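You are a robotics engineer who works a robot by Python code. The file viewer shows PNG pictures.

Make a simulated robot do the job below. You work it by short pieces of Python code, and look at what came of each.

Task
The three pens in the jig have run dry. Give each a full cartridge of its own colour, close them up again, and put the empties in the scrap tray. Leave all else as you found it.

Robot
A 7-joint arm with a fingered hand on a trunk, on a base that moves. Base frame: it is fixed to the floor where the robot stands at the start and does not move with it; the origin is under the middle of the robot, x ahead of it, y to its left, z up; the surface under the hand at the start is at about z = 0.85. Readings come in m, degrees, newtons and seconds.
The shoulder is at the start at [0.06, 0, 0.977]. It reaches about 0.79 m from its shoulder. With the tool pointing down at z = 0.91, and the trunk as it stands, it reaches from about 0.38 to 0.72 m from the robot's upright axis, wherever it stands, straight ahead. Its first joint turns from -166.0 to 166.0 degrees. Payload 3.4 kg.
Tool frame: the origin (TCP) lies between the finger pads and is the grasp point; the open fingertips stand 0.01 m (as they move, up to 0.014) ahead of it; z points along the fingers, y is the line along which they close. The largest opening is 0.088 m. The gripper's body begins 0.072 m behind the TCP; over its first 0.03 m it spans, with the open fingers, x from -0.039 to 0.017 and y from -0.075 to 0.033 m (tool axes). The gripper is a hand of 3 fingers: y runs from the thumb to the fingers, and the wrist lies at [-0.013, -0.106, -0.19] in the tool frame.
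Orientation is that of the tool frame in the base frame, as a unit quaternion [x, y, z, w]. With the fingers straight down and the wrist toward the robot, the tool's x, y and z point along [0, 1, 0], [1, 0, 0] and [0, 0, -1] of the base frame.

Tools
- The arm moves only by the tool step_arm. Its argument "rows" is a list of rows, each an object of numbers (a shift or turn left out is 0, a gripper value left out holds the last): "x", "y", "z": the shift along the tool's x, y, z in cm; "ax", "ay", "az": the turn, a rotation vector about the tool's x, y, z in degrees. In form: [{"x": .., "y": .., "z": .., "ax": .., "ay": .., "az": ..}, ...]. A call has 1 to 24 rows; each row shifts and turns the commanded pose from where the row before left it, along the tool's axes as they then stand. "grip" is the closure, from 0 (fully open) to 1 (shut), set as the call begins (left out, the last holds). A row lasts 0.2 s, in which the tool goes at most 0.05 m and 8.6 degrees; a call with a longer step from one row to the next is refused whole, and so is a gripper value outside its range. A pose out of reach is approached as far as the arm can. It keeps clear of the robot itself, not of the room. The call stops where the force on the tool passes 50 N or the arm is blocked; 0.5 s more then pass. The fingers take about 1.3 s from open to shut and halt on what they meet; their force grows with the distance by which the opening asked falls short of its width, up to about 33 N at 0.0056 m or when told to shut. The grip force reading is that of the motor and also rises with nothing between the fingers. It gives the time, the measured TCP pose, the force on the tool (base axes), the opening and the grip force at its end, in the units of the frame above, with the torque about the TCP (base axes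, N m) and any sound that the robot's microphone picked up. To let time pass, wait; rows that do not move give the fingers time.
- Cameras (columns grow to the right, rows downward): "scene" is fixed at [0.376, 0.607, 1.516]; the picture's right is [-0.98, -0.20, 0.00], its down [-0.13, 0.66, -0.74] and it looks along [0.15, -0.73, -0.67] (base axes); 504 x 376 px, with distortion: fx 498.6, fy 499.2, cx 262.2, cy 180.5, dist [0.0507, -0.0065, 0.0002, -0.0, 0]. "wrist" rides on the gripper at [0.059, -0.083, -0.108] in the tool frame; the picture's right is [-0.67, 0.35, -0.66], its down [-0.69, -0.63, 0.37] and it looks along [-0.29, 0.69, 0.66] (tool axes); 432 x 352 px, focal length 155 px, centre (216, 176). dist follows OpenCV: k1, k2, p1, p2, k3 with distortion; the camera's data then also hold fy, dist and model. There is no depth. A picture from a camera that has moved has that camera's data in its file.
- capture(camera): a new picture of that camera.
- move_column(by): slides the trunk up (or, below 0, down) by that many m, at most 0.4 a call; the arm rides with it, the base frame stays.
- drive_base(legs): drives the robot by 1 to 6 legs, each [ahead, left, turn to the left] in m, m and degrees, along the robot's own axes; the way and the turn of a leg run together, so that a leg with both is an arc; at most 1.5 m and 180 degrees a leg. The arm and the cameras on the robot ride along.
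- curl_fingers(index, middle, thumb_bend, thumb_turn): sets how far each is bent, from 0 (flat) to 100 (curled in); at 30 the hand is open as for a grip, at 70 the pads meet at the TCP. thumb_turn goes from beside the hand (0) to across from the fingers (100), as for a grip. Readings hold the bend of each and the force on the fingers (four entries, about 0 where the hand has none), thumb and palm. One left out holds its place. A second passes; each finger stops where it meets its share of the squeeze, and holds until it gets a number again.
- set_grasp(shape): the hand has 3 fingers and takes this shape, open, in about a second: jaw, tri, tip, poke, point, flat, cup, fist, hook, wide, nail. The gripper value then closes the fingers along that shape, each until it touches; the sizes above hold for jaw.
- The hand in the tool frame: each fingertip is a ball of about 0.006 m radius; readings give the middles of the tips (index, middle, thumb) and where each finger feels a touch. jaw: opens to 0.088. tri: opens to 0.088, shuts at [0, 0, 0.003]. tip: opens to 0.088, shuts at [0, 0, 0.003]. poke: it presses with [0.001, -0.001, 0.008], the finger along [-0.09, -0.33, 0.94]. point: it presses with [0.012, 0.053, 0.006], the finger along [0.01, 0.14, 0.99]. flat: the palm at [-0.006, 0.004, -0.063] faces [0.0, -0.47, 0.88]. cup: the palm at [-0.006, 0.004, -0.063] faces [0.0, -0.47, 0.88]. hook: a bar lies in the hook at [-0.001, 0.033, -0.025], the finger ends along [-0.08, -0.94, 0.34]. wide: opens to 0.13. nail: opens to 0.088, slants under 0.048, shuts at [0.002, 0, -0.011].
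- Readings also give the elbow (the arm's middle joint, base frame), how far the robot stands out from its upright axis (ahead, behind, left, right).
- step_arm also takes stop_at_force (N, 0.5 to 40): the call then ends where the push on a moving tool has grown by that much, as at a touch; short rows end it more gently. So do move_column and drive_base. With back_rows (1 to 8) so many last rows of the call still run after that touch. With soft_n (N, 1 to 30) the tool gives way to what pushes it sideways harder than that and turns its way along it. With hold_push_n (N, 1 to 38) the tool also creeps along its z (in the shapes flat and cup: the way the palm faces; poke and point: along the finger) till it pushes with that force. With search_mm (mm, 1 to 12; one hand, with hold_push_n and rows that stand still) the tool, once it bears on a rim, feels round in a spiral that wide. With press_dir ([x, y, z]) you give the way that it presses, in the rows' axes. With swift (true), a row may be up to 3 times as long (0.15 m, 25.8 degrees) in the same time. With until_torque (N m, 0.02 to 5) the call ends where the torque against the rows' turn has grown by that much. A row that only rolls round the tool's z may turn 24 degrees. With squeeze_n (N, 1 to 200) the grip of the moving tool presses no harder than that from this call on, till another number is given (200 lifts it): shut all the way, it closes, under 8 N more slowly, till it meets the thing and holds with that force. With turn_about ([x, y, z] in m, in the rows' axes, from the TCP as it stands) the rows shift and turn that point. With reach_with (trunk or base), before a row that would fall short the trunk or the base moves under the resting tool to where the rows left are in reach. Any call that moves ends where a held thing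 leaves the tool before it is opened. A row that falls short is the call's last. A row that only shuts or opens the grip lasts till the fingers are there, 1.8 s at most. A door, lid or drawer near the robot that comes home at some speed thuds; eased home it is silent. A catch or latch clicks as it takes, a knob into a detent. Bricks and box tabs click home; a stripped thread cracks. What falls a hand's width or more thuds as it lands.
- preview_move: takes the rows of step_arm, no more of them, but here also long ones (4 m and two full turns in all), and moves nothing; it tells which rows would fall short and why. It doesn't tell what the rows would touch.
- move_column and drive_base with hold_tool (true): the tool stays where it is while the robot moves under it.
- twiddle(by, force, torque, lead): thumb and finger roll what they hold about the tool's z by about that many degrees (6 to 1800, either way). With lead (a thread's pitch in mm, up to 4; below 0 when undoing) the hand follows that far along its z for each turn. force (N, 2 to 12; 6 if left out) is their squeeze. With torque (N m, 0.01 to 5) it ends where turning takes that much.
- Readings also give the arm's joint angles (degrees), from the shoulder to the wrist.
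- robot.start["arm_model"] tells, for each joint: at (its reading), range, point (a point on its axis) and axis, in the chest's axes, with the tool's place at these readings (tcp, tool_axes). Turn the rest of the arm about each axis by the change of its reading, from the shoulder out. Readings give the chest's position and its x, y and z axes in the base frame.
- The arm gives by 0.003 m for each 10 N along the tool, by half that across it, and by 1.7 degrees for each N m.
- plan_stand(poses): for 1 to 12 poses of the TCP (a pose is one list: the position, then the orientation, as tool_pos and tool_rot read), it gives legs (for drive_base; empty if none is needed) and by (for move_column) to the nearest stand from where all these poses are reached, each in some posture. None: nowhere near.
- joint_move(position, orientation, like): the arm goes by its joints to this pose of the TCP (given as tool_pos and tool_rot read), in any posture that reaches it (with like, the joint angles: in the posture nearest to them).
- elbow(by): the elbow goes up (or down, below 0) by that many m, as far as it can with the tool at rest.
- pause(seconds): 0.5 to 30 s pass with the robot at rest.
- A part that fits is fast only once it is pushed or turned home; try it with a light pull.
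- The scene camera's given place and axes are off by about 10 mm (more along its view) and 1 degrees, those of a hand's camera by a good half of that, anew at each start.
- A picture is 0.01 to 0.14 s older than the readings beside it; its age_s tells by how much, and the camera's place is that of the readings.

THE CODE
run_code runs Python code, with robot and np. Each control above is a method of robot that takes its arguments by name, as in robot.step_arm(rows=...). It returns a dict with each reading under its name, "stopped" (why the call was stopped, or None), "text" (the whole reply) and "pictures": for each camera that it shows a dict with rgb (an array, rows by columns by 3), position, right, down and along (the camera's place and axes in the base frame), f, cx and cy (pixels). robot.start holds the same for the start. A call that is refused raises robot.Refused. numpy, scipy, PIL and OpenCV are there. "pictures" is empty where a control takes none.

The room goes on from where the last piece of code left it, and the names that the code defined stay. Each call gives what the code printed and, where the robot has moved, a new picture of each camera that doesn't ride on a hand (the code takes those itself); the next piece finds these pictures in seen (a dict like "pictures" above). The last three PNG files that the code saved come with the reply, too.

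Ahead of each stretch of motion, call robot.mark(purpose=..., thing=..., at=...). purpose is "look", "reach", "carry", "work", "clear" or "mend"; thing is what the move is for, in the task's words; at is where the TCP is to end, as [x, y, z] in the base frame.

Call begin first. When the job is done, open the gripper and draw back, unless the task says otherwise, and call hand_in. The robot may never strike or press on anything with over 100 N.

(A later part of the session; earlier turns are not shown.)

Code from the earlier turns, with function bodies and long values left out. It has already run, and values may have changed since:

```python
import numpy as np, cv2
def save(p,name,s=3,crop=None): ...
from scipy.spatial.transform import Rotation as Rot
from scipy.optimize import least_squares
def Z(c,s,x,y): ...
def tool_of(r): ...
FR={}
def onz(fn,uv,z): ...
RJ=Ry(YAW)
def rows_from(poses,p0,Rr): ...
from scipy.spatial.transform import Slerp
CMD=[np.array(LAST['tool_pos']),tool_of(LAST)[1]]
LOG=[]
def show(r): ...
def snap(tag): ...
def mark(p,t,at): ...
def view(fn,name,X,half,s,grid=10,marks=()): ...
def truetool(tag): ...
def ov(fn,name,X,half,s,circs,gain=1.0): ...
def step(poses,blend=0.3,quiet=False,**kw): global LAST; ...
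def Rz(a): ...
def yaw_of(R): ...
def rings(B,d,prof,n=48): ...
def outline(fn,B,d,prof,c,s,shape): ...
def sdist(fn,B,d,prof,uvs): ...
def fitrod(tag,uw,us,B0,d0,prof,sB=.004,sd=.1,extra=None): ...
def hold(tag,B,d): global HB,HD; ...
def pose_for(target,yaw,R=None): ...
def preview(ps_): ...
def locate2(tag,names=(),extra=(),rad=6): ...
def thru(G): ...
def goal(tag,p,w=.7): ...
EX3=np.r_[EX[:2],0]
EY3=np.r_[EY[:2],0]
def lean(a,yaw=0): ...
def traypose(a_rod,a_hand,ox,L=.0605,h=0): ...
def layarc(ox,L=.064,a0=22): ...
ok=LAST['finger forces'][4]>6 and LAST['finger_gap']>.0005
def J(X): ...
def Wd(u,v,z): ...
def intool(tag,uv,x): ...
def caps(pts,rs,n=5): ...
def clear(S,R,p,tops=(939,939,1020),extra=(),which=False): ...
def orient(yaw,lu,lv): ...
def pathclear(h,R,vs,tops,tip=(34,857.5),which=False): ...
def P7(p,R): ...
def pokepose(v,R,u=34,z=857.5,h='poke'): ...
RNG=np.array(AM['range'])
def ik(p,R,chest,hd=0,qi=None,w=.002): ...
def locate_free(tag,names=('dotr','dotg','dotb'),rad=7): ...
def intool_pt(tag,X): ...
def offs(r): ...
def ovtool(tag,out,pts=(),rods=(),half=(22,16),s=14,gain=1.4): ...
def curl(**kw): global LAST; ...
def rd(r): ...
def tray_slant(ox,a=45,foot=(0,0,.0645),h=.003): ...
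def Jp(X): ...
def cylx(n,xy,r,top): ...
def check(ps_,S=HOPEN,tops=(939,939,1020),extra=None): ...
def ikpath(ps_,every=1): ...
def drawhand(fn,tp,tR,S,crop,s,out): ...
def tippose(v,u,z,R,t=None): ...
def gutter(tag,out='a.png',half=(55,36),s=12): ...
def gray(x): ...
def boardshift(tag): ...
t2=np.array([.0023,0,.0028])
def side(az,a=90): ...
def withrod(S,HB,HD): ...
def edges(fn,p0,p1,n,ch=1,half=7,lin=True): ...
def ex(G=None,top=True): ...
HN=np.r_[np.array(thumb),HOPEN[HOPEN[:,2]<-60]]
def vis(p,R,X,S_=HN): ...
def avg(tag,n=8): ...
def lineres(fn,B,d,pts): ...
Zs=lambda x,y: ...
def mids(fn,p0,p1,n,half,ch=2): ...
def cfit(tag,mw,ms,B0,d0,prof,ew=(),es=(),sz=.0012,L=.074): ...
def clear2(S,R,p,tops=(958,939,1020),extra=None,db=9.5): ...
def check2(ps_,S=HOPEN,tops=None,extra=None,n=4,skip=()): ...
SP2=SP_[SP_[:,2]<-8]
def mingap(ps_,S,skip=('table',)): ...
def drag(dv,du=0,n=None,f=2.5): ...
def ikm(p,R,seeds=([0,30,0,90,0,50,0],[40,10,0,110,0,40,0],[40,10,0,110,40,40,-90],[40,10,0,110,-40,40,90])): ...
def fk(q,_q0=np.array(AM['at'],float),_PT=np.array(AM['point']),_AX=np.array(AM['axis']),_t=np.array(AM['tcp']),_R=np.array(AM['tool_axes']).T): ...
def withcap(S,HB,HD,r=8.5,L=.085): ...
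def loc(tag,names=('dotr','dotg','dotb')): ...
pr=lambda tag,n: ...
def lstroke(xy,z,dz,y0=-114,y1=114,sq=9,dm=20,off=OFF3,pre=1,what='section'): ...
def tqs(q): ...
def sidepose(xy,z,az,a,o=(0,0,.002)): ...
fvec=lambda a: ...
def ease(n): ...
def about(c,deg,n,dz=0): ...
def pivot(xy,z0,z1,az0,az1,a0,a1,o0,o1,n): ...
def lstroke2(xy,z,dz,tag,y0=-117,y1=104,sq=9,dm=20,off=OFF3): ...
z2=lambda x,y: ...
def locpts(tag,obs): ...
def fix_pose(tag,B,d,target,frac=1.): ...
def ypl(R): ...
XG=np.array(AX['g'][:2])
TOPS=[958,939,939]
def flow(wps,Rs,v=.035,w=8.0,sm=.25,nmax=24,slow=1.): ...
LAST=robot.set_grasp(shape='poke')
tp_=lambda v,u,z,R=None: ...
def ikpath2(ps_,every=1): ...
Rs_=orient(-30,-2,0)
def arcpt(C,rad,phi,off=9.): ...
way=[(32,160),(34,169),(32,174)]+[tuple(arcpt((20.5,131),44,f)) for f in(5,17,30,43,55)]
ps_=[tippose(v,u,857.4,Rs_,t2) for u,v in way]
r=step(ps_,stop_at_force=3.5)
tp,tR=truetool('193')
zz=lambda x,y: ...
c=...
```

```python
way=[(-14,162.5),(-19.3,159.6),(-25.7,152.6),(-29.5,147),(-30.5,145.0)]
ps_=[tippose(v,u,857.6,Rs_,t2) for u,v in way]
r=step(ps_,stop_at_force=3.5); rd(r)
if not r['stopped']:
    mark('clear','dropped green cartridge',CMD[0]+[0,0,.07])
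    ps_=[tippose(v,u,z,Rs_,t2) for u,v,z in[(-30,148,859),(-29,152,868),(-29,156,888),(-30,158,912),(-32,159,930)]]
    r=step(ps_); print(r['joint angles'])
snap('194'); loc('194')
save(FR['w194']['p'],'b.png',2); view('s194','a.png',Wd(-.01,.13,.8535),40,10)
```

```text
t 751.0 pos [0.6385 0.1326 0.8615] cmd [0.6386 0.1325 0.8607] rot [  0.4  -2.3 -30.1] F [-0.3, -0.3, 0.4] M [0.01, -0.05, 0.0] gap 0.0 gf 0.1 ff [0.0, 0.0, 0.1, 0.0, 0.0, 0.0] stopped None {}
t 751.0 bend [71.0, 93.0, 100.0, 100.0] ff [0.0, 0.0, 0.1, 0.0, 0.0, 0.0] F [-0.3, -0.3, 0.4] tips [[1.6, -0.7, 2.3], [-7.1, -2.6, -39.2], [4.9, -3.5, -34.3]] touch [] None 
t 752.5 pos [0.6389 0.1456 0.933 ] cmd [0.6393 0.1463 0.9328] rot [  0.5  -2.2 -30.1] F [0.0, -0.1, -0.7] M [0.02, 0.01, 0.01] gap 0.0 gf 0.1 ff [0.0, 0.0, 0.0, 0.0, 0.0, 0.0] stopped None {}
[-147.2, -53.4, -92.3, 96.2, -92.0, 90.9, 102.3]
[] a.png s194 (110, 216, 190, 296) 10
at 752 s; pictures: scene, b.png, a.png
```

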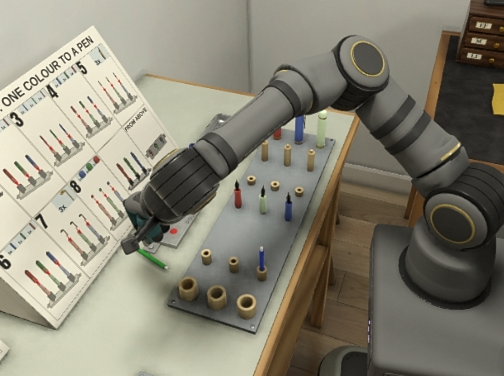

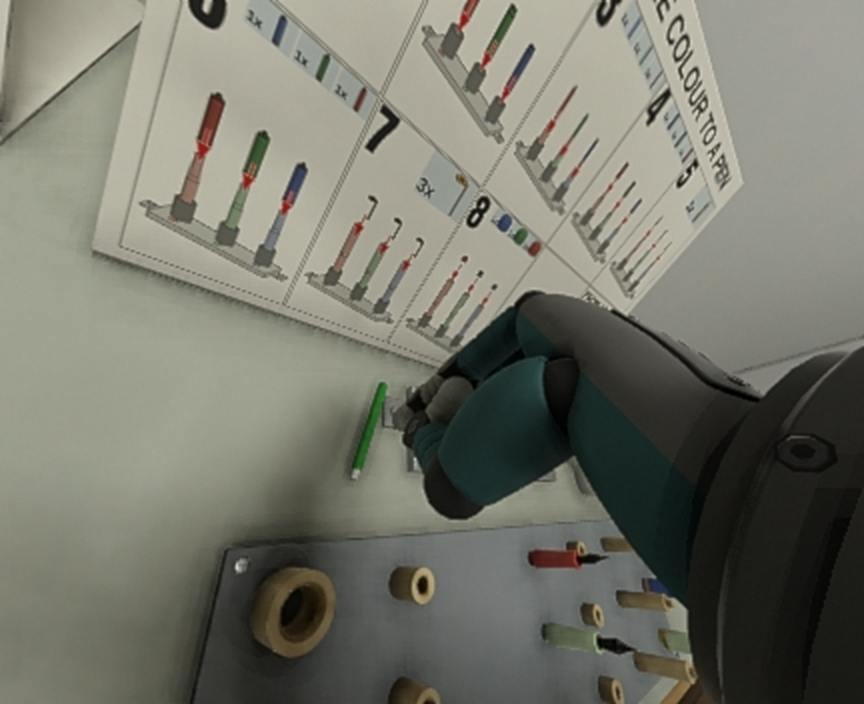

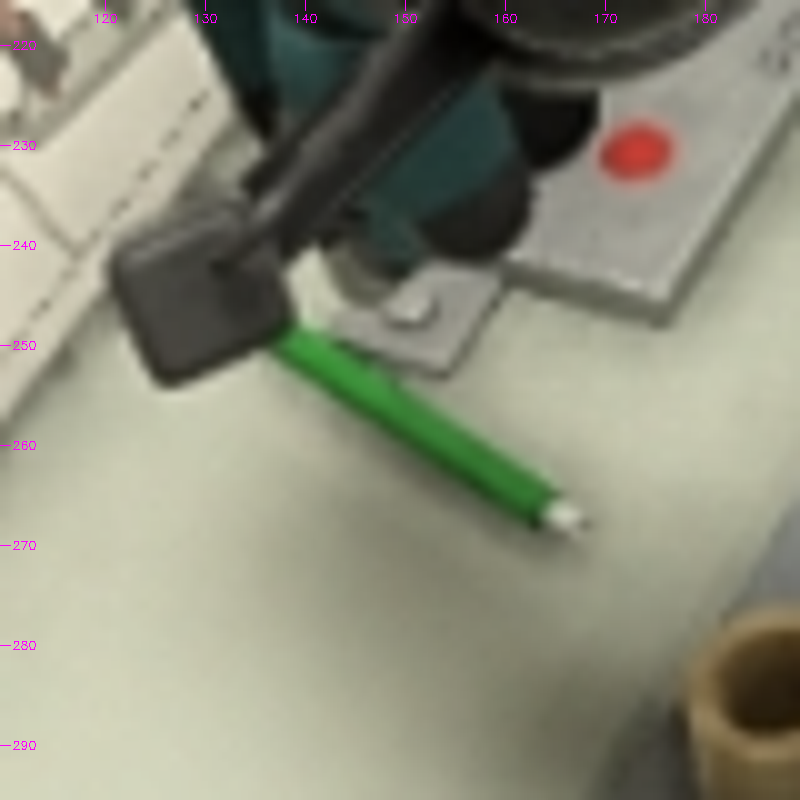

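```python
c=(110,216); zz=lambda x,y:Z(c,10,x,y)
Ps=[Jp(onz('s194',zz(x,y),.8535)) for x,y in[(586,526),(546,506),(420,420),(295,342)]]; print(np.round(Ps,1))
Pw=[Jp(onz('w194',(x/2-.25,y/2-.25),.8535)) for x,y in[(354,479),(356,470),(384,383)]]; print(np.round(Pw,1))
n_=Ps[1][:2]-Ps[3][:2]; n_/=np.linalg.norm(n_); print('phi',np.degrees(np.arctan2(-n_[0],n_[1])))
ch=np.array(LAST['chest position'])
def sweep(q0,q1,S=SP2,n=21,verbose=True):
    out=[]
    for s in np.linspace(0,1,n):
        q=np.array(q0)*(1-s)+np.array(q1)*s; p,R,pts=fk(q); p=p+ch; pts=pts+ch
        c=clear2(S,R,Jp(p),TOPS); m=min((x[0],k) for k,x in c.items())
        out.append(m[0])
        if verbose: print(np.round(q).astype(int),np.round(Jp(p)),'elb',np.round(pts[3],2),'wr',np.round(pts[5],2),m)
    return min(out)
q0=np.array(LAST['joint angles'])
pe,Re=Wd(-.03,.14,.98),Rz(-100)@RJ
q1,e=ikm(pe,Re,seeds=([-20,45,0,70,30,60,120],)); print(q1,e)
sweep(q0,q1,n=13)
```

```text
[[-49.2 141.2 853.5]
 [-41.1 139.7 853.5]
 [-12.9 130.6 853.5]
 [ 15.3 122.6 853.5]]
[[-47.8 141.2 853.5]
 [-42.4 140.1 853.5]
 [ 22.9 120.  853.5]]
phi 73.17325185663819
[-32.1752  53.237  -29.4508  34.4069  -9.5723 115.     116.2341] 0.41321003098595316
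[-147  -53  -92   96  -92   91  102] [-33. 156. 934.] elb [ 0.37 -0.06  1.13] wr [0.54 0.2  1.12] (50.1, 'pen0')
[-138  -45  -87   91  -85   93  103] [ -18.  101. 1014.] elb [ 0.33 -0.07  1.16] wr [0.54 0.16 1.19] (62.2, 'pen0')
[-128  -36  -82   86  -78   95  105] [ -24.   57. 1087.] elb [ 0.29 -0.07  1.19] wr [0.53 0.12 1.26] (132.9, 'pen0')
[-118  -27  -77   81  -71   97  106] [ -45.   31. 1150.] elb [ 0.25 -0.05  1.21] wr [0.5  0.11 1.32] (201.8, 'pen0')
[-109  -18  -71   76  -65   99  107] [ -72.   23. 1199.] elb [ 0.22 -0.03  1.23] wr [0.47 0.12 1.36] (256.6, 'pen0')
[-99  -9 -66  70 -58 101 108] [ -97.   34. 1232.] elb [0.21 0.01 1.24] wr [0.45 0.14 1.39] (292.9, 'pen0')
[-90   0 -61  65 -51 103 109] [-114.   57. 1246.] elb [0.2  0.05 1.24] wr [0.44 0.17 1.4 ] (309.3, 'pen0')
[-80   9 -56  60 -44 105 110] [-119.   88. 1240.] elb [0.21 0.08 1.23] wr [0.44 0.21 1.39] (305.3, 'pen0')
[-71  18 -50  55 -37 107 112] [-111.  119. 1214.] elb [0.23 0.12 1.22] wr [0.47 0.25 1.37] (281.9, 'pen0')
[-61  27 -45  50 -30 109 113] [ -94.  142. 1172.] elb [0.26 0.14 1.2 ] wr [0.51 0.27 1.33] (241.3, 'pen0')
[-51  35 -40  45 -23 111 114] [ -70.  154. 1115.] elb [0.3  0.15 1.17] wr [0.56 0.28 1.29] (187.0, 'pen0')
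[-42  44 -35  40 -16 113 115] [ -48.  153. 1050.] elb [0.33 0.15 1.14] wr [0.61 0.27 1.23] (124.0, 'pen0')
[-32  53 -29  34 -10 115 116] [-30. 140. 980.] elb [0.37 0.14 1.11] wr [0.66 0.23 1.17] (61.2, 'pen0')
at 752 s; pictures: none, as the robot has not moved
```

```python
def devi(q0,q1,n=15):
    P=np.array([fk(np.array(q0)*(1-s)+np.array(q1)*s)[0] for s in np.linspace(0,1,n)]); a,b=P[0],P[-1]; d=b-a; t=np.clip((P-a)@d/(d@d),0,1)
    return np.linalg.norm(P-a-t[:,None]*d,axis=1).max(),np.linalg.norm(np.diff(P,axis=0),axis=1).sum(),P[:,2].min()-min(a[2],b[2])
def ikj3(p,R,j3,seed):
    def f(x):
        a,b,_=fk(x); return np.r_[(a-(p-ch))*1000,Rot.from_matrix(b@R.T).as_rotvec(degrees=True)*2,(x[2]-j3)*1.]
    s=least_squares(f,np.clip(seed,RNG[:,0]+.1,RNG[:,1]-.1),bounds=(RNG[:,0],RNG[:,1])); return s.x,np.linalg.norm(s.fun[:6])
res=[]
for u in(-30,-80,-130):
  for v in(80,140):
    for z in(1.0,1.06):
      for yw in(-30,-60,-90):
        for j3 in(-60,-30,0):
            pe,Re=Wd(u/1000,v/1000,z),Rz(yw)@RJ
            q1,e=ikj3(pe,Re,j3,[-20+j3*.7,35,j3,90,-20,60,80])
            if e<.2 and q1[1]>5:
                dv,L,sink=devi(q0,q1); res.append((round(L+np.linalg.norm(pe-Wd(-.025,.134,.9)),3),round(dv,3),u,v,z,yw,np.round(q1).astype(int).tolist()))
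res.sort()
for x in res[:12]: print(x)
print()
for x in sorted(res,key=lambda x:x[1])[:8]: print(x)
```

```text
(np.float64(0.343), np.float64(0.07), -80, 140, 1.0, -30, [-81, 10, -60, 99, -27, 61, 73])
(np.float64(0.36), np.float64(0.079), -30, 80, 1.0, -30, [-67, 15, -60, 95, -18, 54, 58])
(np.float64(0.395), np.float64(0.08), -80, 80, 1.0, -60, [-72, 17, -60, 93, -23, 75, 89])
(np.float64(0.405), np.float64(0.109), -30, 140, 1.0, -30, [-69, 24, -60, 87, -10, 58, 59])
(np.float64(0.418), np.float64(0.09), -130, 140, 1.0, -60, [-85, 15, -60, 95, -24, 82, 99])
(np.float64(0.424), np.float64(0.056), -80, 140, 1.06, -30, [-80, 9, -60, 88, -26, 70, 67])
(np.float64(0.441), np.float64(0.059), -30, 80, 1.06, -30, [-65, 14, -60, 84, -17, 64, 52])
(np.float64(0.443), np.float64(0.116), -80, 140, 1.0, -30, [-55, 6, -30, 99, -34, 63, 77])
(np.float64(0.452), np.float64(0.117), -80, 140, 1.0, -60, [-73, 28, -60, 83, -14, 79, 88])
(np.float64(0.457), np.float64(0.124), -30, 80, 1.0, -30, [-42, 9, -30, 95, -29, 56, 65])
(np.float64(0.461), np.float64(0.092), -130, 80, 1.0, -90, [-72, 21, -60, 90, -16, 94, 112])
(np.float64(0.468), np.float64(0.125), -30, 80, 1.0, -60, [-60, 30, -60, 80, -10, 74, 78])

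(np.float64(0.424), np.float64(0.056), -80, 140, 1.06, -30, [-80, 9, -60, 88, -26, 70, 67])
(np.float64(0.441), np.float64(0.059), -30, 80, 1.06, -30, [-65, 14, -60, 84, -17, 64, 52])
(np.float64(0.473), np.float64(0.061), -80, 80, 1.06, -60, [-71, 16, -60, 83, -23, 84, 83])
(np.float64(0.343), np.float64(0.07), -80, 140, 1.0, -30, [-81, 10, -60, 99, -27, 61, 73])
(np.float64(0.537), np.float64(0.076), -130, 80, 1.06, -90, [-70, 20, -60, 79, -18, 103, 107])
(np.float64(0.36), np.float64(0.079), -30, 80, 1.0, -30, [-67, 15, -60, 95, -18, 54, 58])
(np.float64(0.395), np.float64(0.08), -80, 80, 1.0, -60, [-72, 17, -60, 93, -23, 75, 89])
(np.float64(0.494), np.float64(0.084), -130, 140, 1.06, -60, [-83, 15, -60, 84, -24, 91, 93])
at 752 s; pictures: none, as the robot has not moved
```

```python
def selfmotion(q,steps=60,sg=1):
    p0,R0,_=fk(q); q=np.array(q,float); prev=None
    def g(x):
        a,b,_=fk(x); return np.r_[(a-p0)*1000,Rot.from_matrix(b@R0.T).as_rotvec(degrees=True)*2]
    for i in range(steps):
        Jm=np.array([(g(q+e*.01)-g(q-e*.01))/.02 for e in np.eye(7)]).T; n=np.linalg.svd(Jm)[2][-1]
        if prev is None: n*=np.sign(n[0])*sg
        elif n@prev<0: n*=-1
        prev=n; q=q+5*n
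        for k in range(3): q=q-np.linalg.pinv(Jm)@g(q)
        if i%4==0: print(np.round(q).astype(int),np.round(fk(q)[2][3]+ch,3))
selfmotion(q0)
```

```text
[-147  -56  -90   96  -95   93  102] [ 0.371 -0.059  1.12 ]
[-148  -67  -82   96 -105  103  100] [ 0.391 -0.068  1.08 ]
[-150  -78  -74   96 -116  112   97] [ 0.407 -0.067  1.037]
[-154  -88  -67   96 -128  119   92] [ 0.418 -0.056  0.997]
[-158  -97  -59   96 -141  125   85] [ 0.424 -0.039  0.961]
[-164 -104  -51   96 -154  129   76] [ 0.426 -0.017  0.931]
[-169 -111  -43   96 -168  132   68] [0.424 0.007 0.908]
[-176 -116  -35   96 -181  132   59] [0.419 0.033 0.889]
[-184 -119  -26   96 -194  132   50] [0.412 0.06  0.875]
[-192 -122  -16   96 -206  129   42] [0.402 0.088 0.865]
[-201 -123   -5   96 -218  126   35] [0.39  0.117 0.861]
[-211 -123    7   96 -228  121   28] [0.376 0.147 0.861]
[-221 -121   18   96 -238  115   24] [0.36  0.177 0.868]
[-230 -118   30   96 -248  108   20] [0.341 0.206 0.881]
[-239 -112   41   96 -258  100   17] [0.32  0.233 0.902]
at 752 s; pictures: none, as the robot has not moved
```

```python
selfmotion(q0,steps=80,sg=-1)
```

```text
[-147  -51  -95   96  -89   89  102] [ 0.36  -0.051  1.139]
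[-150  -40 -104   96  -80   79  101] [ 0.338 -0.029  1.17 ]
[-156  -31 -116   96  -70   72   99] [ 0.318 -0.004  1.191]
[-164  -25 -129   96  -62   66   97] [0.302 0.02  1.203]
[-175  -21 -144   96  -56   61   94] [0.291 0.039 1.209]
[-187  -19 -158   96  -50   58   91] [0.282 0.055 1.212]
[-199  -18 -173   96  -45   56   88] [0.275 0.07  1.214]
[-211  -18 -187   96  -40   54   86] [0.269 0.083 1.214]
[-223  -19 -202   96  -35   52   82] [0.262 0.098 1.212]
[-235  -21 -216   96  -28   50   78] [0.256 0.114 1.21 ]
[-245  -24 -229   96  -20   48   73] [0.249 0.134 1.204]
[-253  -29 -241   96   -9   46   65] [0.242 0.157 1.194]
[-258  -36 -251   96    3   46   57] [0.236 0.182 1.18 ]
[-261  -44 -259   96   17   47   48] [0.232 0.207 1.16 ]
[-263  -52 -267   96   30   50   39] [0.231 0.23  1.134]
[-263  -61 -274   96   44   55   31] [0.233 0.251 1.103]
[-261  -71 -281   96   56   62   24] [0.241 0.267 1.065]
[-259  -82 -288   96   68   70   20] [0.253 0.275 1.024]
[-255  -92 -296   96   79   79   17] [0.27  0.273 0.982]
[-249 -102 -305   96   89   88   16] [0.291 0.261 0.943]
at 752 s; pictures: none, as the robot has not moved
```

```python
pe,Re=Wd(-.07,.14,.99),Rz(-52)@RJ
q1,e=ikj3(pe,Re,-55,[-70,25,-55,88,-20,70,80]); print(q1,e,devi(q0,q1))
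sweep(q0,q1,n=9)
```

```text
[-70.2834  23.9139 -55.      87.0803 -17.8766  72.6305  84.7591] 8.245173903906476e-13 (np.float64(0.12024706286390431), np.float64(0.33017281833642115), np.float64(0.0))
[-147  -53  -92   96  -92   91  102] [-33. 156. 934.] elb [ 0.37 -0.06  1.13] wr [0.54 0.2  1.12] (50.1, 'pen0')
[-138  -44  -88   95  -83   89  100] [-33. 122. 994.] elb [ 0.33 -0.07  1.16] wr [0.53 0.17 1.18] (53.6, 'pen0')
[-128  -34  -83   94  -73   86   98] [ -43.  100. 1044.] elb [ 0.29 -0.06  1.19] wr [0.51 0.15 1.23] (96.0, 'pen0')
[-118  -24  -78   93  -64   84   96] [ -59.   91. 1080.] elb [ 0.25 -0.04  1.22] wr [0.49 0.15 1.26] (134.0, 'pen0')
[-109  -15  -74   92  -55   82   94] [ -75.   95. 1100.] elb [ 0.22 -0.01  1.23] wr [0.48 0.16 1.28] (158.6, 'pen0')
[-99  -5 -69  91 -46  79  91] [ -85.  107. 1101.] elb [0.2  0.02 1.24] wr [0.47 0.18 1.28] (165.6, 'pen0')
[-90   5 -64  89 -36  77  89] [ -87.  123. 1083.] elb [0.2  0.07 1.23] wr [0.48 0.2  1.26] (154.0, 'pen0')
[-80  14 -60  88 -27  75  87] [ -81.  136. 1045.] elb [0.21 0.1  1.22] wr [0.51 0.22 1.23] (122.9, 'pen0')
[-70  24 -55  87 -18  73  85] [-70. 140. 990.] elb [0.24 0.14 1.21] wr [0.54 0.22 1.18] (76.4, 'pen0')
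at 752 s; pictures: none, as the robot has not moved
```

```python
mark('mend','dropped green cartridge: come round to pick it up',pe)
r=robot.joint_move(position=[float(x) for x in pe],orientation=[float(x) for x in Rot.from_matrix(Re).as_quat()],like=[float(x) for x in q1])
LAST=r; LOG.append(r); CMD[0],CMD[1]=pe.copy(),Re.copy(); show(r); print(r['joint angles']); print(r['text'][-300:])
snap('195'); loc('195'); save(FR['w195']['p'],'b.png',2)
```

```text
t 755.1 pos [0.5997 0.1362 0.9886] cmd [0.6004 0.1358 0.99  ] rot [ -0.2   0.1 -52. ] F [0.3, 0.1, 0.7] M [0.03, 0.01, -0.02] gap 0.0 gf 0.1 ff [0.1, 0.0, 0.1, 0.0, 0.1, 0.1] stopped None {}
[-69.8, 23.9, -54.7, 86.6, -17.8, 73.0, 84.3]
 73.0, 84.3]
elbow: [0.2414, 0.1371, 1.2039]
trunk travel left (down, up): [-0.448, 0.142]
robot x, y, heading: [0.1118, 0.0324, -0.3]
stands out: [0.522, 0.263, 0.266, 0.266]
chest position: [0.1103, 0.031, 0.9752]
chest axes: [[1.0, 0.0001, 0.0003], [-0.0001, 1.0, -0.0009], [-0.0003, 0.0009, 1.0]]
['dotr', 'dotg'] 195 d [-0.5 -0.3  0.3 -0.2  0.1 -0.3] cost 0.6 [0.5992 0.1359 0.9889]
at 755 s; pictures: scene, b.png
```

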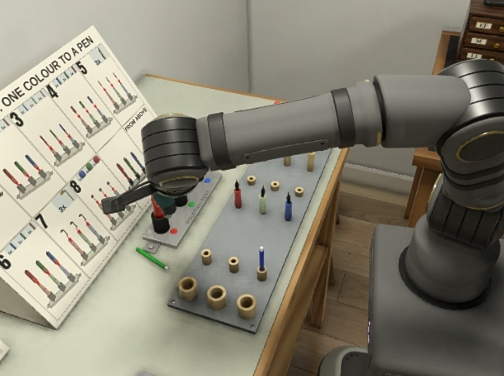

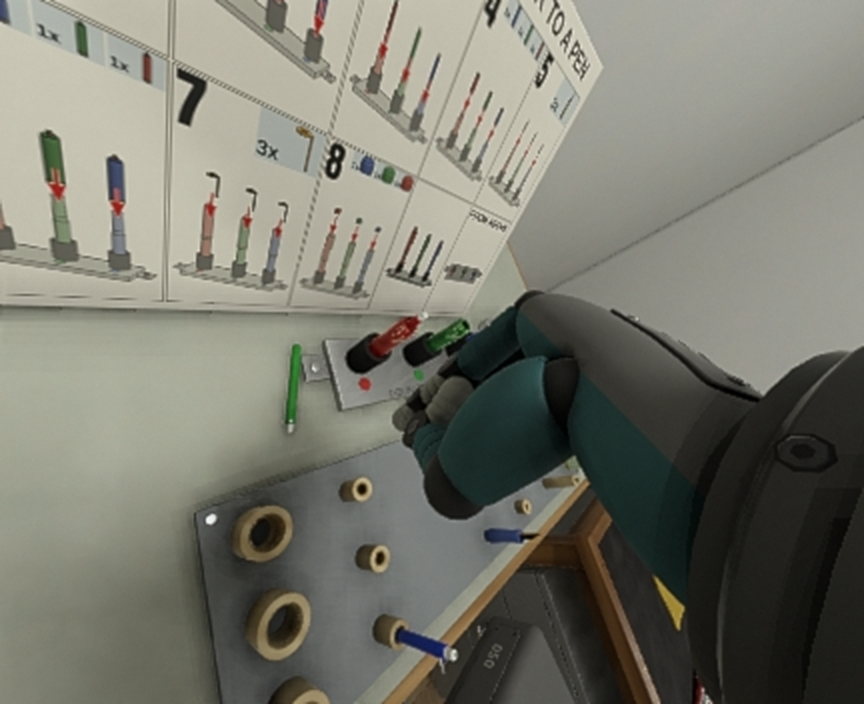

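```python
Pw=[Jp(onz('w195',(x/2-.25,y/2-.25),.8535)) for x,y in[(290,433),(291,423),(297,346)]]; print(np.round(Pw,1))
NK=np.array([-48.8,141.3]); FL=np.array([22.3,120.3]); xd=(FL-NK)/np.linalg.norm(FL-NK); yw=np.degrees(np.arctan2(-xd[0],xd[1])); print(yw)
P=NK+25.5*xd; Rn=Rz(yw)@RJ
pn=Wd(P[0]/1000,P[1]/1000,.866)-Rn@np.array([.0015,-.0007,0])
ps_=flow([np.r_[pn[:2]-.02*EX3[:2]+.008*EY3[:2],.94],np.r_[pn[:2],.90],pn],[Rz(yw+12)@RJ,Rn,Rn],v=.025)
g=check2(ps_,HN); preview(ps_+[(pn-[0,0,.021],Rn)]); ikpath2(ps_,4)
assert g>8
mark('mend','dropped green cartridge: pick it up',pn-[0,0,.021])
LAST=robot.set_grasp(shape='nail'); LOG.append(LAST)
r=step(ps_,grip=.79); rd(r); print(r['joint angles'])
snap('196'); loc('196'); save(FR['w196']['p'],'b.png',2)
```

```text
[[-49.4 141.  853.5]
 [-42.3 138.7 853.5]
 [ 20.1 120.1 853.5]]
-106.45496138291988
rows 11 max turn 7.8 shift 2.4
[(21.0, 'table', [2, -9, -12], 10), (25.5, 'pen0', [10, 26, -67], 9), (27.8, 'tab', [2, -9, -12], 10), (36.8, 'board', [62, -95, -122], 10)]
every row is in reach
fingertips at the last pose, as now bent (base frame): [[0.645, 0.123, 0.843], [0.638, 0.128, 0.884], [0.649, 0.123, 0.879]]
0 [-69  25 -55  86 -17  74  86] 0.0
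4 [-56  44 -52  67  -3  91 102] 0.0
8 [-40  61 -49  47  10 104 120] 0.0
10 [-41  62 -48  49  10 101 121] 0.0
t 758.9 pos [0.6437 0.122  0.8664] cmd [0.6431 0.1224 0.8661] rot [  -0.    -0.4 -106.6] F [0.5, -0.2, -0.4] M [-0.04, 0.02, 0.0] gap 0.019 gf 0.1 ff [0.0, 0.1, 0.0, 0.0, 0.1, 0.1] stopped None {}
t 758.9 bend [71.0, 93.0, 50.0, 100.0] ff [0.0, 0.1, 0.0, 0.0, 0.1, 0.1] F [0.5, -0.2, -0.4] tips [[2.1, 16.3, -10.9], [-6.8, -3.3, -40.7], [1.9, -15.8, -12.2]] touch [] None 
[-40.6, 62.4, -48.2, 48.8, 10.3, 101.7, 121.1]
['dotr'] 196 d [-0.1  0.8 -0.5  0.1 -0.  -0. ] cost 0.6 [0.6436 0.1228 0.8659]
at 759 s; pictures: scene, b.png
```

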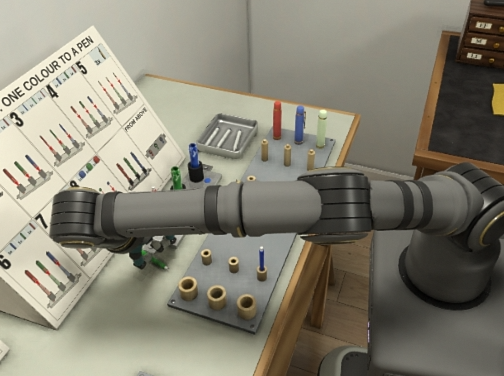

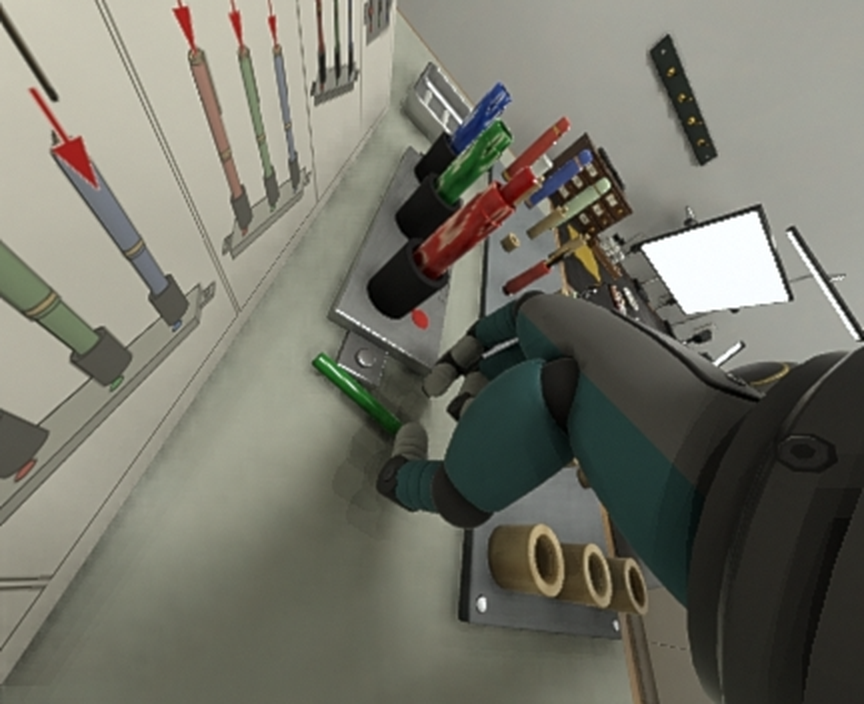

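```python
Pa=[onz('w196',(x/2-.25,y/2-.25),.8535) for x,y in[(319,360),(392,426)]]
for X in Pa: print(np.round(Jp(X),1),end=' '); intool_pt('196',X)
for Q in(NK,FL): intool_pt('196',Wd(Q[0]/1000,Q[1]/1000,.8535))
e=intool_pt('196',Wd(P[0]/1000,P[1]/1000,.8535)); assert abs(e[1])<.0025
r=step([(CMD[0]-[0,0,z],CMD[1]) for z in(.006,.012,.016,.018,.020,.022,.024)],stop_at_force=3); rd(r)
```

```text
[ 19.  121.  853.5] in tool [46.1 -0.  12.6]
[-24.6 135.  853.5] in tool [ 0.4 -1.  12.4]
in tool [-24.6  -0.1  12.2]
in tool [49.5 -0.3 12.6]
in tool [ 0.9 -0.1 12.4]
t 761.2 pos [0.6431 0.122  0.8462] cmd [0.6431 0.1224 0.8462] rot [   0.1   -0.6 -106.6] F [-0.5, -0.4, 3.0] M [-0.01, -0.02, -0.04] gap 0.0188 gf 0.0 ff [1.8, 0.0, 0.0, 0.1, 1.2, 0.0] stopped stopped in row 7: the force on the tool changed by as much as was asked; the commanded pose now lies on the row's line, as far along as the tool got {}
t 761.2 bend [72.0, 93.0, 50.0, 100.0] ff [1.8, 0.0, 0.0, 0.1, 1.2, 0.0] F [-0.5, -0.4, 3.0] tips [[1.8, 14.7, -10.9], [-6.8, -3.3, -40.7], [2.2, -16.3, -10.5]] touch [[4.5, 12.0, -4.8], None, [-0.7, -13.3, -4.4]] stopped in row 7: the force on the tool changed by as much as was asked; the commanded pose now lies on the row's line, as far along as the tool got
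at 761 s; pictures: scene
```

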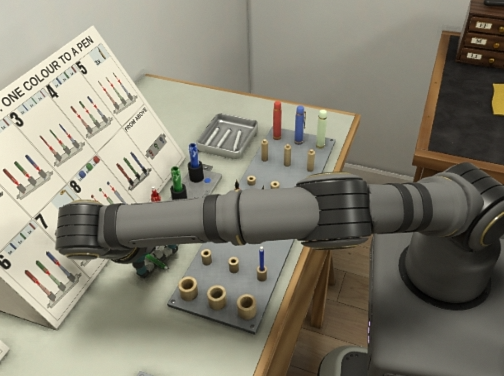

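```python
for a in(60,73,82,90):
  for az in (80,90,100,110):
    p,R=sidepose(XG,.962,az,a,(.002,0,-.008))
    c=clear2(HN,R,Jp(p),TOPS); m=sorted((v[0],k) for k,v in c.items() if k!='pen1')[:2]
    q,e=ikm(p,R,seeds=([0,30,0,90,0,50,0],[40,10,0,110,40,40,-90],[40,10,0,110,-40,40,90],[20,20,0,110,-90,60,-30]))
    print(a,az,m,np.round(q).astype(int),round(e,1))
r=step([(CMD[0].copy(),CMD[1].copy())]*3,grip=1.0,squeeze_n=5,hold_push_n=3); rd(r)
CMD[0]=np.array(r['tool_pos'])
r=step([(CMD[0]+[0,0,z],CMD[1]) for z in(.008,.016,.024)]); rd(r)
snap('197'); ovtool('197','a.png',[],[],half=(50,35),s=10,gain=1.5)
```

```text
60 80 [(35.7, 'grnsec'), (39.8, 'pen2')] [ 19   3   1 125 -77 -36 -15] 0.0
60 90 [(38.0, 'pen2'), (56.4, 'redsec')] [ 23   7   2 120 -89 -47 -12] 0.0
60 100 [(37.0, 'pen2'), (54.9, 'tp1')] [ 27  12   2 114 -97 -57 -10] 0.0
60 110 [(36.0, 'pen2'), (47.3, 'tp1')] [  30   18    3  106 -105  -67  -10] 0.0
73 80 [(21.0, 'grnsec'), (31.2, 'redsec')] [ 19   5   1 132 -54 -45 -45] 0.0
73 90 [(37.3, 'pen2'), (40.0, 'redsec')] [ 24   9   2 127 -70 -54 -37] 0.0
73 100 [(35.2, 'pen2'), (35.3, 'tp1')] [ 29  14   3 120 -83 -62 -33] 0.0
73 110 [(25.6, 'tp1'), (32.9, 'pen2')] [ 32  19   4 112 -93 -71 -29] 0.0
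82 80 [(21.8, 'grnsec'), (25.8, 'redsec')] [ 19   8   2 135 -45 -54 -60] 0.0
82 90 [(25.5, 'redsec'), (27.2, 'sr1')] [ 21  12  -2 130 -61 -62 -52] 0.0
82 100 [(28.5, 'sr1'), (28.6, 'tp1')] [ 25  17  -2 123 -74 -69 -46] 0.0
82 110 [(19.8, 'tp1'), (29.4, 'pen2')] [ 34  22   5 115 -86 -75 -42] 0.0
90 80 [(13.3, 'redsec'), (15.5, 'grnsec')] [ 19  12   2 136 -39 -64 -71] 0.0
90 90 [(10.0, 'sr1'), (13.0, 'redsec')] [ 21  16  -2 131 -55 -70 -63] 0.0
90 100 [(13.4, 'sr1'), (18.5, 'redsec')] [ 25  20  -2 124 -69 -76 -57] 0.0
90 110 [(23.1, 'plate'), (24.1, 'tp1')] [ 29  25  -1 116 -80 -83 -52] 0.0
t 762.4 pos [0.643  0.1221 0.8464] cmd [0.643  0.1221 0.8464] rot [   0.1   -0.3 -106.6] F [-0.6, -0.3, 0.8] M [-0.01, -0.01, 0.02] gap 0.0027 gf 4.8 ff [2.9, 0.0, 0.1, 0.0, 2.2, 0.0] stopped None {}
t 762.4 bend [75.0, 94.0, 50.0, 100.0] ff [2.9, 0.0, 0.1, 0.0, 2.2, 0.0] F [-0.6, -0.3, 0.8] tips [[2.5, 6.4, -9.9], [-6.9, -2.9, -41.6], [2.0, -10.0, -11.1]] touch [[2.4, 2.2, -7.5], None, [1.4, -5.4, -10.4]] None 
t 763.6 pos [0.643  0.1214 0.8695] cmd [0.643  0.1219 0.8701] rot [   0.1   -0.3 -106.6] F [0.6, 0.4, -0.3] M [0.0, 0.0, 0.0] gap 0.0023 gf 4.7 ff [4.0, 0.0, 0.0, 0.0, 3.7, 0.0] stopped None {}
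t 763.6 bend [75.0, 100.0, 50.0, 100.0] ff [4.0, 0.0, 0.0, 0.0, 3.7, 0.0] F [0.6, 0.4, -0.3] tips [[3.2, 4.5, -10.3], [-7.5, -2.7, -48.3], [2.1, -9.3, -12.5]] touch [[2.2, 1.0, -9.1], None, [2.7, -4.9, -9.7]] None 
a.png w197 (152, 175, 252, 245) 10
at 764 s; pictures: scene, a.png
```

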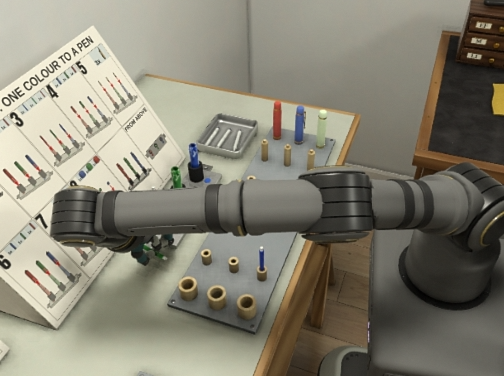

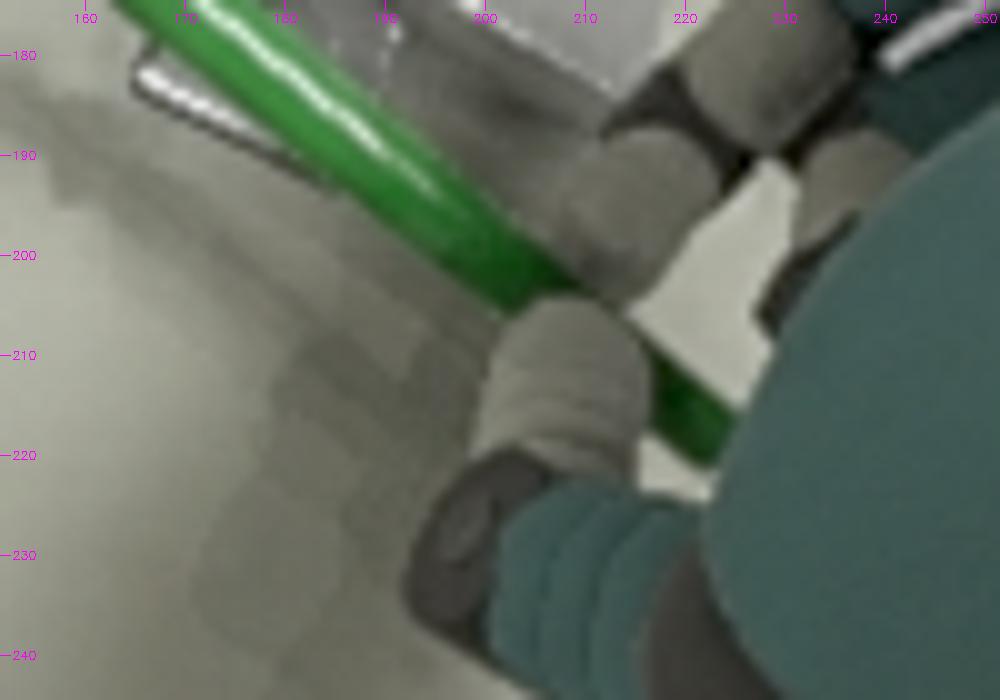

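```python
_rf=rows_from
def rows_from(poses,p0,Rr):
    rows=_rf(poses,p0,Rr)
    for q in rows:
        if np.hypot(q['ax'],q['ay'])<1e-4: q['ax']=q['ay']=0.
    return rows
keep=(CMD[0].copy(),CMD[1].copy()); y0=yaw_of(CMD[1])
zs=[.878,.897,.92,.945,.968,.987,1.0,1.008,1.012,1.014]; ys=[0,3,12,28,48,69,90,111,132,146]
uv=[(-25,134),(-26,134),(-28,134),(-31,134),(-34,132),(-36,128),(-38,122),(-38,114),(-37,105),(-35,95)]
j0=Jp(CMD[0]); part1=[(Wd((u+j0[0]+25)/1000,(v+j0[1]-134)/1000,z),Rz(y)@CMD[1]) for (u,v),z,y in zip(uv,zs,ys)]
ph,Rh=sidepose(XG,1.005,100,78,(.002,-.002,-.005))
CMD[0],CMD[1]=part1[-1]
n=13; w=np.r_[np.ones(n-2),.7,.3]; s=np.cumsum(w)/w.sum(); sl=Slerp([0,1],Rot.from_matrix([CMD[1],Rh]))
part2=[(CMD[0]+(ph-CMD[0])*x+[0,0,.012*np.sin(np.pi*x)],sl(min(x,1)).as_matrix()) for x in s]
CMD[0],CMD[1]=keep
ps_=part1+part2; print([round(np.linalg.norm([q['ax'],q['ay'],q['az']]),1) for q in rows_from(ps_,*CMD)])
SR=np.r_[HN,[[x,-2,-9+.3*max(x-2,0),3.7] for x in range(-24,52,6)]]
check2(ps_,SR,n=5); ikpath2(ps_,2); preview(ps_)
```

```text
[np.float64(0.0), np.float64(3.0), np.float64(9.0), np.float64(16.0), np.float64(20.0), np.float64(21.0), np.float64(21.0), np.float64(21.0), np.float64(21.0), np.float64(14.0), np.float64(8.0), np.float64(8.0), np.float64(8.0), np.float64(8.0), np.float64(8.0), np.float64(8.0), np.float64(8.0), np.float64(8.0), np.float64(8.0), np.float64(8.0), np.float64(8.0), np.float64(5.6), np.float64(2.4)]
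[(15.3, 'pen1', [48, -2, 5], 22), (17.2, 'tab', [48, -2, 5], 0), (19.5, 'table', [48, -2, 5], 0), (24.6, 'jig', [48, -2, 5], 0), (24.8, 'pen0', [10, 26, -67], 0)]
0 [-40  62 -48  48  10 103 120] 0.0
2 [-46  54 -50  55   3  98 110] 0.0
4 [-59  33 -51  79 -12  74  85] 0.0
6 [-61  10 -48  97 -22  50  52] 0.0
8 [-48   4 -46  99  16  43 -22] 0.0
10 [-40   4 -44  99  32  45 -55] 0.0
12 [-41  -2 -44 107  34  35 -75] 0.0
14 [ -44   -7  -49  114   47   28 -104] 0.0
16 [ -55  -12  -62  119   68   26 -143] 0.0
18 [ -74  -29  -80  123   69   21 -172] 0.0
20 [ -80  -55  -84  122   36   14 -172] 0.0
22 [ -82  -64  -85  121   22   16 -172] 0.0
every row is in reach
fingertips at the last pose, as now bent (base frame): [[0.641, -0.007, 1.004], [0.606, -0.014, 1.022], [0.64, -0.021, 1.005]]
at 764 s; pictures: scene
```

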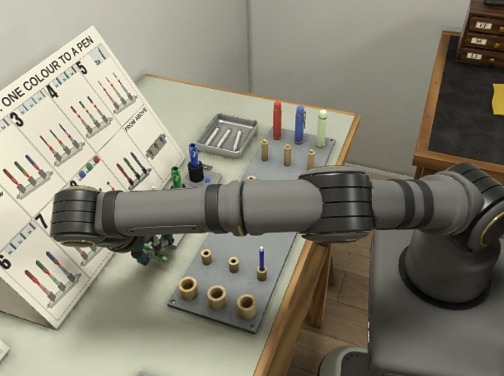

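```python
for i,r in enumerate(LOG):
    if i>=232 and 'joint angles' in r and (i<246 or 268<i<292 or i>len(LOG)-22):
        tp,tR=tool_of(r); print(i,r['clock'],np.round(Jp(tp)).astype(int),ypl(tR),np.round(r['joint angles']).astype(int))
pv=robot.preview_move(rows=rows_from(ps_,*CMD)); print({k:v for k,v in pv.items() if k!='pictures'})
```

```text
232 509.9 [ 41 153 861] (-70, [4.0, -0.0]) [-15  63  16  36 -48  95 104]
233 512.0 [ 18 151 860] (-70, [4.0, -0.0]) [-14  54  17  52 -47  90 110]
234 516.6 [ 14 136 901] (9, [-0.0, -0.0]) [ 22  25  39  98 -44  32  42]
235 521.9 [ 13 136 870] (9, [-0.0, 0.0]) [ 18  27  35 100 -49  28  47]
236 524.8 [ 14 137 845] (9, [-0.0, -0.0]) [ 15  29  31 101 -53  24  52]
237 525.8 [ 13 137 845] (9, [-0.0, -0.0]) [ 15  29  31 101 -54  24  53]
238 527.0 [ 14 137 845] (9, [-0.0, -0.0]) [ 15  29  31 101 -53  24  52]
239 528.5 [ 14 135 868] (9, [-0.0, 0.0]) [ 18  27  34 100 -49  27  47]
240 533.6 [  -1   61 1005] (-16, [13.0, 77.0]) [-23  51   6  68 -95 106  32]
241 535.0 [ -1  63 993] (-17, [21.0, 63.0]) [-19  52  12  53 -80 106  29]
242 536.2 [  0  61 983] (-17, [21.0, 63.0]) [-18  53  12  54 -80 106  30]
243 538.3 [ -2  63 951] (-17, [21.0, 63.0]) [-18  55  12  56 -79 104  35]
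244 539.6 [ -2  63 951] (-17, [21.0, 63.0]) [-18  55  12  56 -79 104  35]
245 543.9 [-106  109  956] (25, [0.0, -0.0]) [  8  -9  15 121  14  31 -17]
269 594.2 [-155 -247  912] (-75, [-1.0, -0.0]) [ 31  -3  -1 125 -45  42  83]
270 598.4 [ -1 -73 955] (-30, [0.0, 0.0]) [ 16  10   8 102 -31  40  50]
271 599.7 [  0 -72 954] (-30, [0.0, 0.0]) [ 16  10   8 102 -31  40  50]
272 601.0 [ -2 -69 951] (19, [2.0, 1.0]) [ 43  13  25  98  17  40 -40]
273 602.3 [ -3 -69 952] (18, [2.0, 1.0]) [ 43  13  25  99  17  39 -39]
274 604.5 [ -7 -71 952] (-36, [1.0, 0.0]) [ 15  10   9 101 -35  45  59]
275 605.4 [ -1 -75 957] (-35, [0.0, -0.0]) [ 16  11   9 100 -34  44  56]
276 606.0 [  0 -74 956] (-35, [0.0, -0.0]) [ 16  11   9 100 -34  44  57]
277 606.4 [  0 -74 956] (-35, [0.0, -0.0]) [ 16  11   9 100 -34  44  57]
278 606.9 [  1 -74 956] (-35, [0.0, -0.0]) [ 16  11   9 100 -34  44  56]
279 608.3 [  0 -70 956] (-35, [0.0, 0.0]) [ 16  11   9 100 -35  44  57]
280 609.9 [  0 -68 957] (35, [0.0, 0.0]) [ 46  19  27  91  24  49 -61]
281 610.7 [  2 -71 958] (35, [-0.0, -0.0]) [ 47  19  27  91  24  49 -61]
282 614.9 [  1 -70 956] (-119, [-0.0, 0.0]) [ -6  46 -19  48 -19 105 117]
283 616.6 [  1 -70 956] (-119, [-0.0, 0.0]) [ -6  46 -19  48 -19 105 117]
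284 619.8 [ -1 -67 958] (104, [-0.0, 0.0]) [  30   50   15   42   23  104 -110]
285 622.5 [ -1 -67 958] (104, [-0.0, 0.0]) [  30   50   15   42   23  104 -110]
286 624.2 [  1 -75 957] (-10, [0.0, 0.0]) [ 10   8  -5 103  -4  32   7]
287 625.6 [  2 -77 956] (-10, [0.0, 0.0]) [ 10   8  -5 103  -4  32   7]
288 626.8 [  8 -75 955] (10, [1.0, 1.0]) [ 20  12   1  98  19  37 -33]
289 628.2 [ -2 -73 957] (10, [-0.0, -0.0]) [ 21   9   1 101  21  36 -33]
290 633.4 [ -2 -67 956] (51, [-51.0, 29.0]) [-71 -10 -84 135 -18 -24 -72]
291 635.1 [ -1 -67 955] (51, [-51.0, 29.0]) [-72 -10 -86 135 -18 -24 -72]
319 716.6 [  0 -69 953] (0, [-0.0, -0.0]) [-102  -21 -108  103  -32   35   16]
320 717.3 [  0 -68 950] (0, [-0.0, -0.0]) [-102  -22 -108  104  -32   34   16]
321 718.9 [  0 -68 951] (0, [-0.0, -0.0]) [-102  -22 -108  104  -32   34   16]
322 720.1 [ -1 -68 982] (0, [-0.0, -0.0]) [-100  -21 -104  100  -29   39   14]
323 723.5 [  12 -191  903] (0, [0.0, 45.0]) [-120  -30 -126  108 -100   49   48]
324 726.3 [  13 -192  944] (0, [0.0, 45.0]) [-117  -25 -122  106  -91   48   39]
325 727.9 [  13 -192  944] (0, [0.0, 45.0]) [-117  -25 -122  106  -91   48   39]
326 731.4 [  31 -111  876] (-68, [14.0, -7.0]) [-139  -55 -122   66  -70   90   87]
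327 733.6 [ 31 -92 861] (-68, [14.0, -7.0]) [-141  -56 -122   67  -71   89   90]
328 736.7 [ 30 -30 860] (-68, [14.0, -7.0]) [-148  -57 -122   66  -70   93   96]
329 742.0 [ 30  87 863] (-68, [14.0, -7.0]) [-164  -72 -104   50  -89  108  103]
330 745.5 [ 29 152 860] (-30, [-2.0, -0.0]) [-154  -63 -104   86 -101   83  100]
331 749.3 [-11 160 859] (-30, [-2.0, -0.0]) [-152  -60 -102   96  -99   85  107]
332 751.0 [-32 143 862] (-30, [-2.0, -0.0]) [-146  -58  -99  103  -98   85  109]
333 752.5 [-34 156 933] (-30, [-2.0, -0.0]) [-147  -53  -92   96  -92   91  102]
334 755.1 [-71 140 989] (-52, [0.0, 0.0]) [-70  24 -55  87 -18  73  84]
335 756.0 [-71 140 989] (-52, [0.0, 0.0]) [-70  24 -55  87 -18  73  84]
336 758.9 [-25 133 866] (-107, [-0.0, 0.0]) [-41  62 -48  49  10 102 121]
337 761.2 [-26 133 846] (-107, [-0.0, 0.0]) [-41  64 -48  51  11  99 122]
338 762.4 [-26 133 846] (-107, [-0.0, 0.0]) [-41  64 -48  51  11  99 122]
339 763.6 [-26 133 870] (-107, [-0.0, 0.0]) [-41  62 -48  49  10 102 121]
{'stopped': None, 'text': 'every row is in reach\nfingertips at the last pose, as now bent (base frame): [[0.641, -0.007, 1.004], [0.606, -0.014, 1.022], [0.64, -0.021, 1.005]]', 'every row is in reach': '', 'fingertips at the last pose, as now bent (base frame)': [[0.641, -0.007, 1.004], [0.606, -0.014, 1.022], [0.64, -0.021, 1.005]]}
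at 764 s; pictures: scene
```

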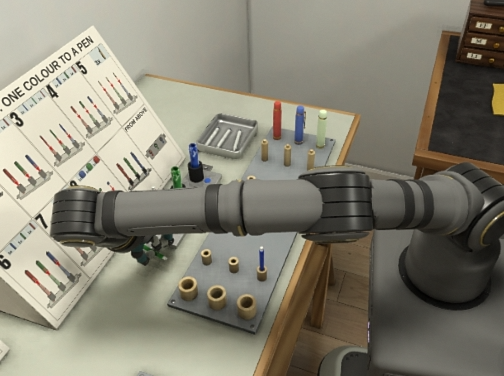

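```python
ph,Rh=sidepose(XG,1.012,97,78,(.002,-.002,-.005))
qh,e=ikj3(ph,Rh,0,[25,17,0,123,-74,-69,-46]); print(qh,e)
qs=ikpath2(part1[:6],5)
print(devi(qs,qh)); sweep(qs,qh,S=SR,n=13)
for s in np.linspace(0,1,9):
    p,R,_=fk(qs*(1-s)+qh*s); print(np.round(R[2],2),end=' ')
```

```text
[ 25.5132   5.8757   0.     122.5582 -78.8539 -61.2652 -31.5568] 2.4643309818287884e-13
0 [-40  62 -48  48  10 103 120] 0.0
5 [-62  21 -50  89 -20  61  71] 0.0
(np.float64(0.0805807425154632), np.float64(0.2672016360608858), np.float64(-0.011898244104995973))
[-62  21 -50  89 -20  61  71] [-37. 127. 987.] elb [0.25 0.12 1.21] wr [0.55 0.19 1.18] (65.7, 'pen0')
[-55  19 -45  92 -25  51  62] [ -6.  98. 982.] elb [0.25 0.1  1.21] wr [0.56 0.15 1.16] (32.2, 'pen0')
[-48  18 -41  95 -30  41  54] [ 20.  71. 978.] elb [0.26 0.09 1.22] wr [0.56 0.12 1.15] (22.5, 'pen0')
[-40  17 -37  98 -35  30  45] [ 42.  47. 976.] elb [0.26 0.08 1.22] wr [0.56 0.09 1.14] (21.2, 'pen0')
[-33  16 -33 100 -39  20  37] [ 58.  26. 976.] elb [0.26 0.07 1.22] wr [0.56 0.06 1.13] (40.0, 'pen0')
[-26  14 -29 103 -44  10  28] [ 70.   9. 977.] elb [0.26 0.06 1.22] wr [0.56 0.03 1.12] (36.3, 'board')
[-18  13 -25 106 -49   0  20] [ 77.  -3. 979.] elb [0.26 0.04 1.22] wr [0.55 0.   1.11] (33.7, 'board')
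[-11  12 -21 109 -54 -10  11] [ 78. -11. 983.] elb [0.26 0.03 1.22] wr [ 0.54 -0.02  1.1 ] (34.7, 'board')
[ -4  11 -17 111 -59 -20   3] [ 75. -15. 988.] elb [0.25 0.03 1.23] wr [ 0.53 -0.04  1.09] (39.3, 'board')
[  4  10 -12 114 -64 -31  -6] [ 66. -15. 993.] elb [0.25 0.02 1.23] wr [ 0.51 -0.06  1.08] (38.5, 'pen1')
[ 11   8  -8 117 -69 -41 -14] [ 51. -11. 999.] elb [0.24 0.01 1.23] wr [ 0.5  -0.08  1.08] (28.7, 'pen1')
[ 18   7  -4 120 -74 -51 -23] [  31.   -5. 1006.] elb [0.23 0.01 1.23] wr [ 0.48 -0.1   1.07] (19.9, 'pen1')
[ 26   6   0 123 -79 -61 -32] [   5.    3. 1013.] elb [0.23 0.   1.23] wr [ 0.46 -0.11  1.06] (22.3, 'pen1')
[-0. -0. -1.] [-0.07  0.11 -0.99] [-0.19  0.21 -0.96] [-0.35  0.27 -0.9 ] [-0.52  0.29 -0.8 ] [-0.68  0.27 -0.68] [-0.82  0.2  -0.54] [-0.92  0.11 -0.38] [-0.98  0.   -0.21]
at 764 s; pictures: none, as the robot has not moved
```

```python
mark('carry','full green cartridge',sidepose(XG,.96,97,78,(.002,-.002,-.005))[0])
zs=[.878,.897,.922,.95,.978,1.0,1.012,1.016]; ys=[0,2,8,18,29,38,43,45]
uv=[(-25,134),(-26,134),(-28,134),(-31,134),(-36,134),(-42,133),(-46,132),(-47,132)]
part1=[(Wd((u+j0[0]+25)/1000,(v+j0[1]-134)/1000,z),Rz(y)@CMD[1]) for (u,v),z,y in zip(uv,zs,ys)]
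qs=ikpath2(part1,7); g=sweep(qs,qh,S=SR,n=13,verbose=False); print(g,devi(qs,qh)); assert g>18 and check2(part1,SR)>12
r=step(part1); rd(r); qs=np.array(r['joint angles']); print(qs)
ok=r['finger forces'][4]>2 and not r['stopped'] and sweep(qs,qh,S=SR,n=7,verbose=False)>18
if ok:
    r=robot.joint_move(position=[float(x) for x in ph],orientation=[float(x) for x in Rot.from_matrix(Rh).as_quat()],like=[float(x) for x in qh])
    LAST=r; LOG.append(r); CMD[0],CMD[1]=ph.copy(),Rh.copy(); show(r); rd(r); print(r['joint angles'])
snap('198'); loc('198'); save(FR['w198']['p'],'b.png',2); view('s198','a.png',np.r_[XG,.98],35,12)
```

```text
0 [-40  62 -48  48  10 103 120] 0.0
7 [-60  31 -52  73 -13  83  85] 0.0
14.3 (np.float64(0.10984782332542979), np.float64(0.3476323107948598), np.float64(-0.0301514410907308))
Traceback (most recent call last):
  File "code328", line 5, in <module>
    qs=ikpath2(part1,7); g=sweep(qs,qh,S=SR,n=13,verbose=False); print(g,devi(qs,qh)); assert g>18 and check2(part1,SR)>12
                                                                                              ^^^^^^^^^^^^^^^^^^^^^^^^^^^^
AssertionError
at 764 s; pictures: none, as the robot has not moved
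```

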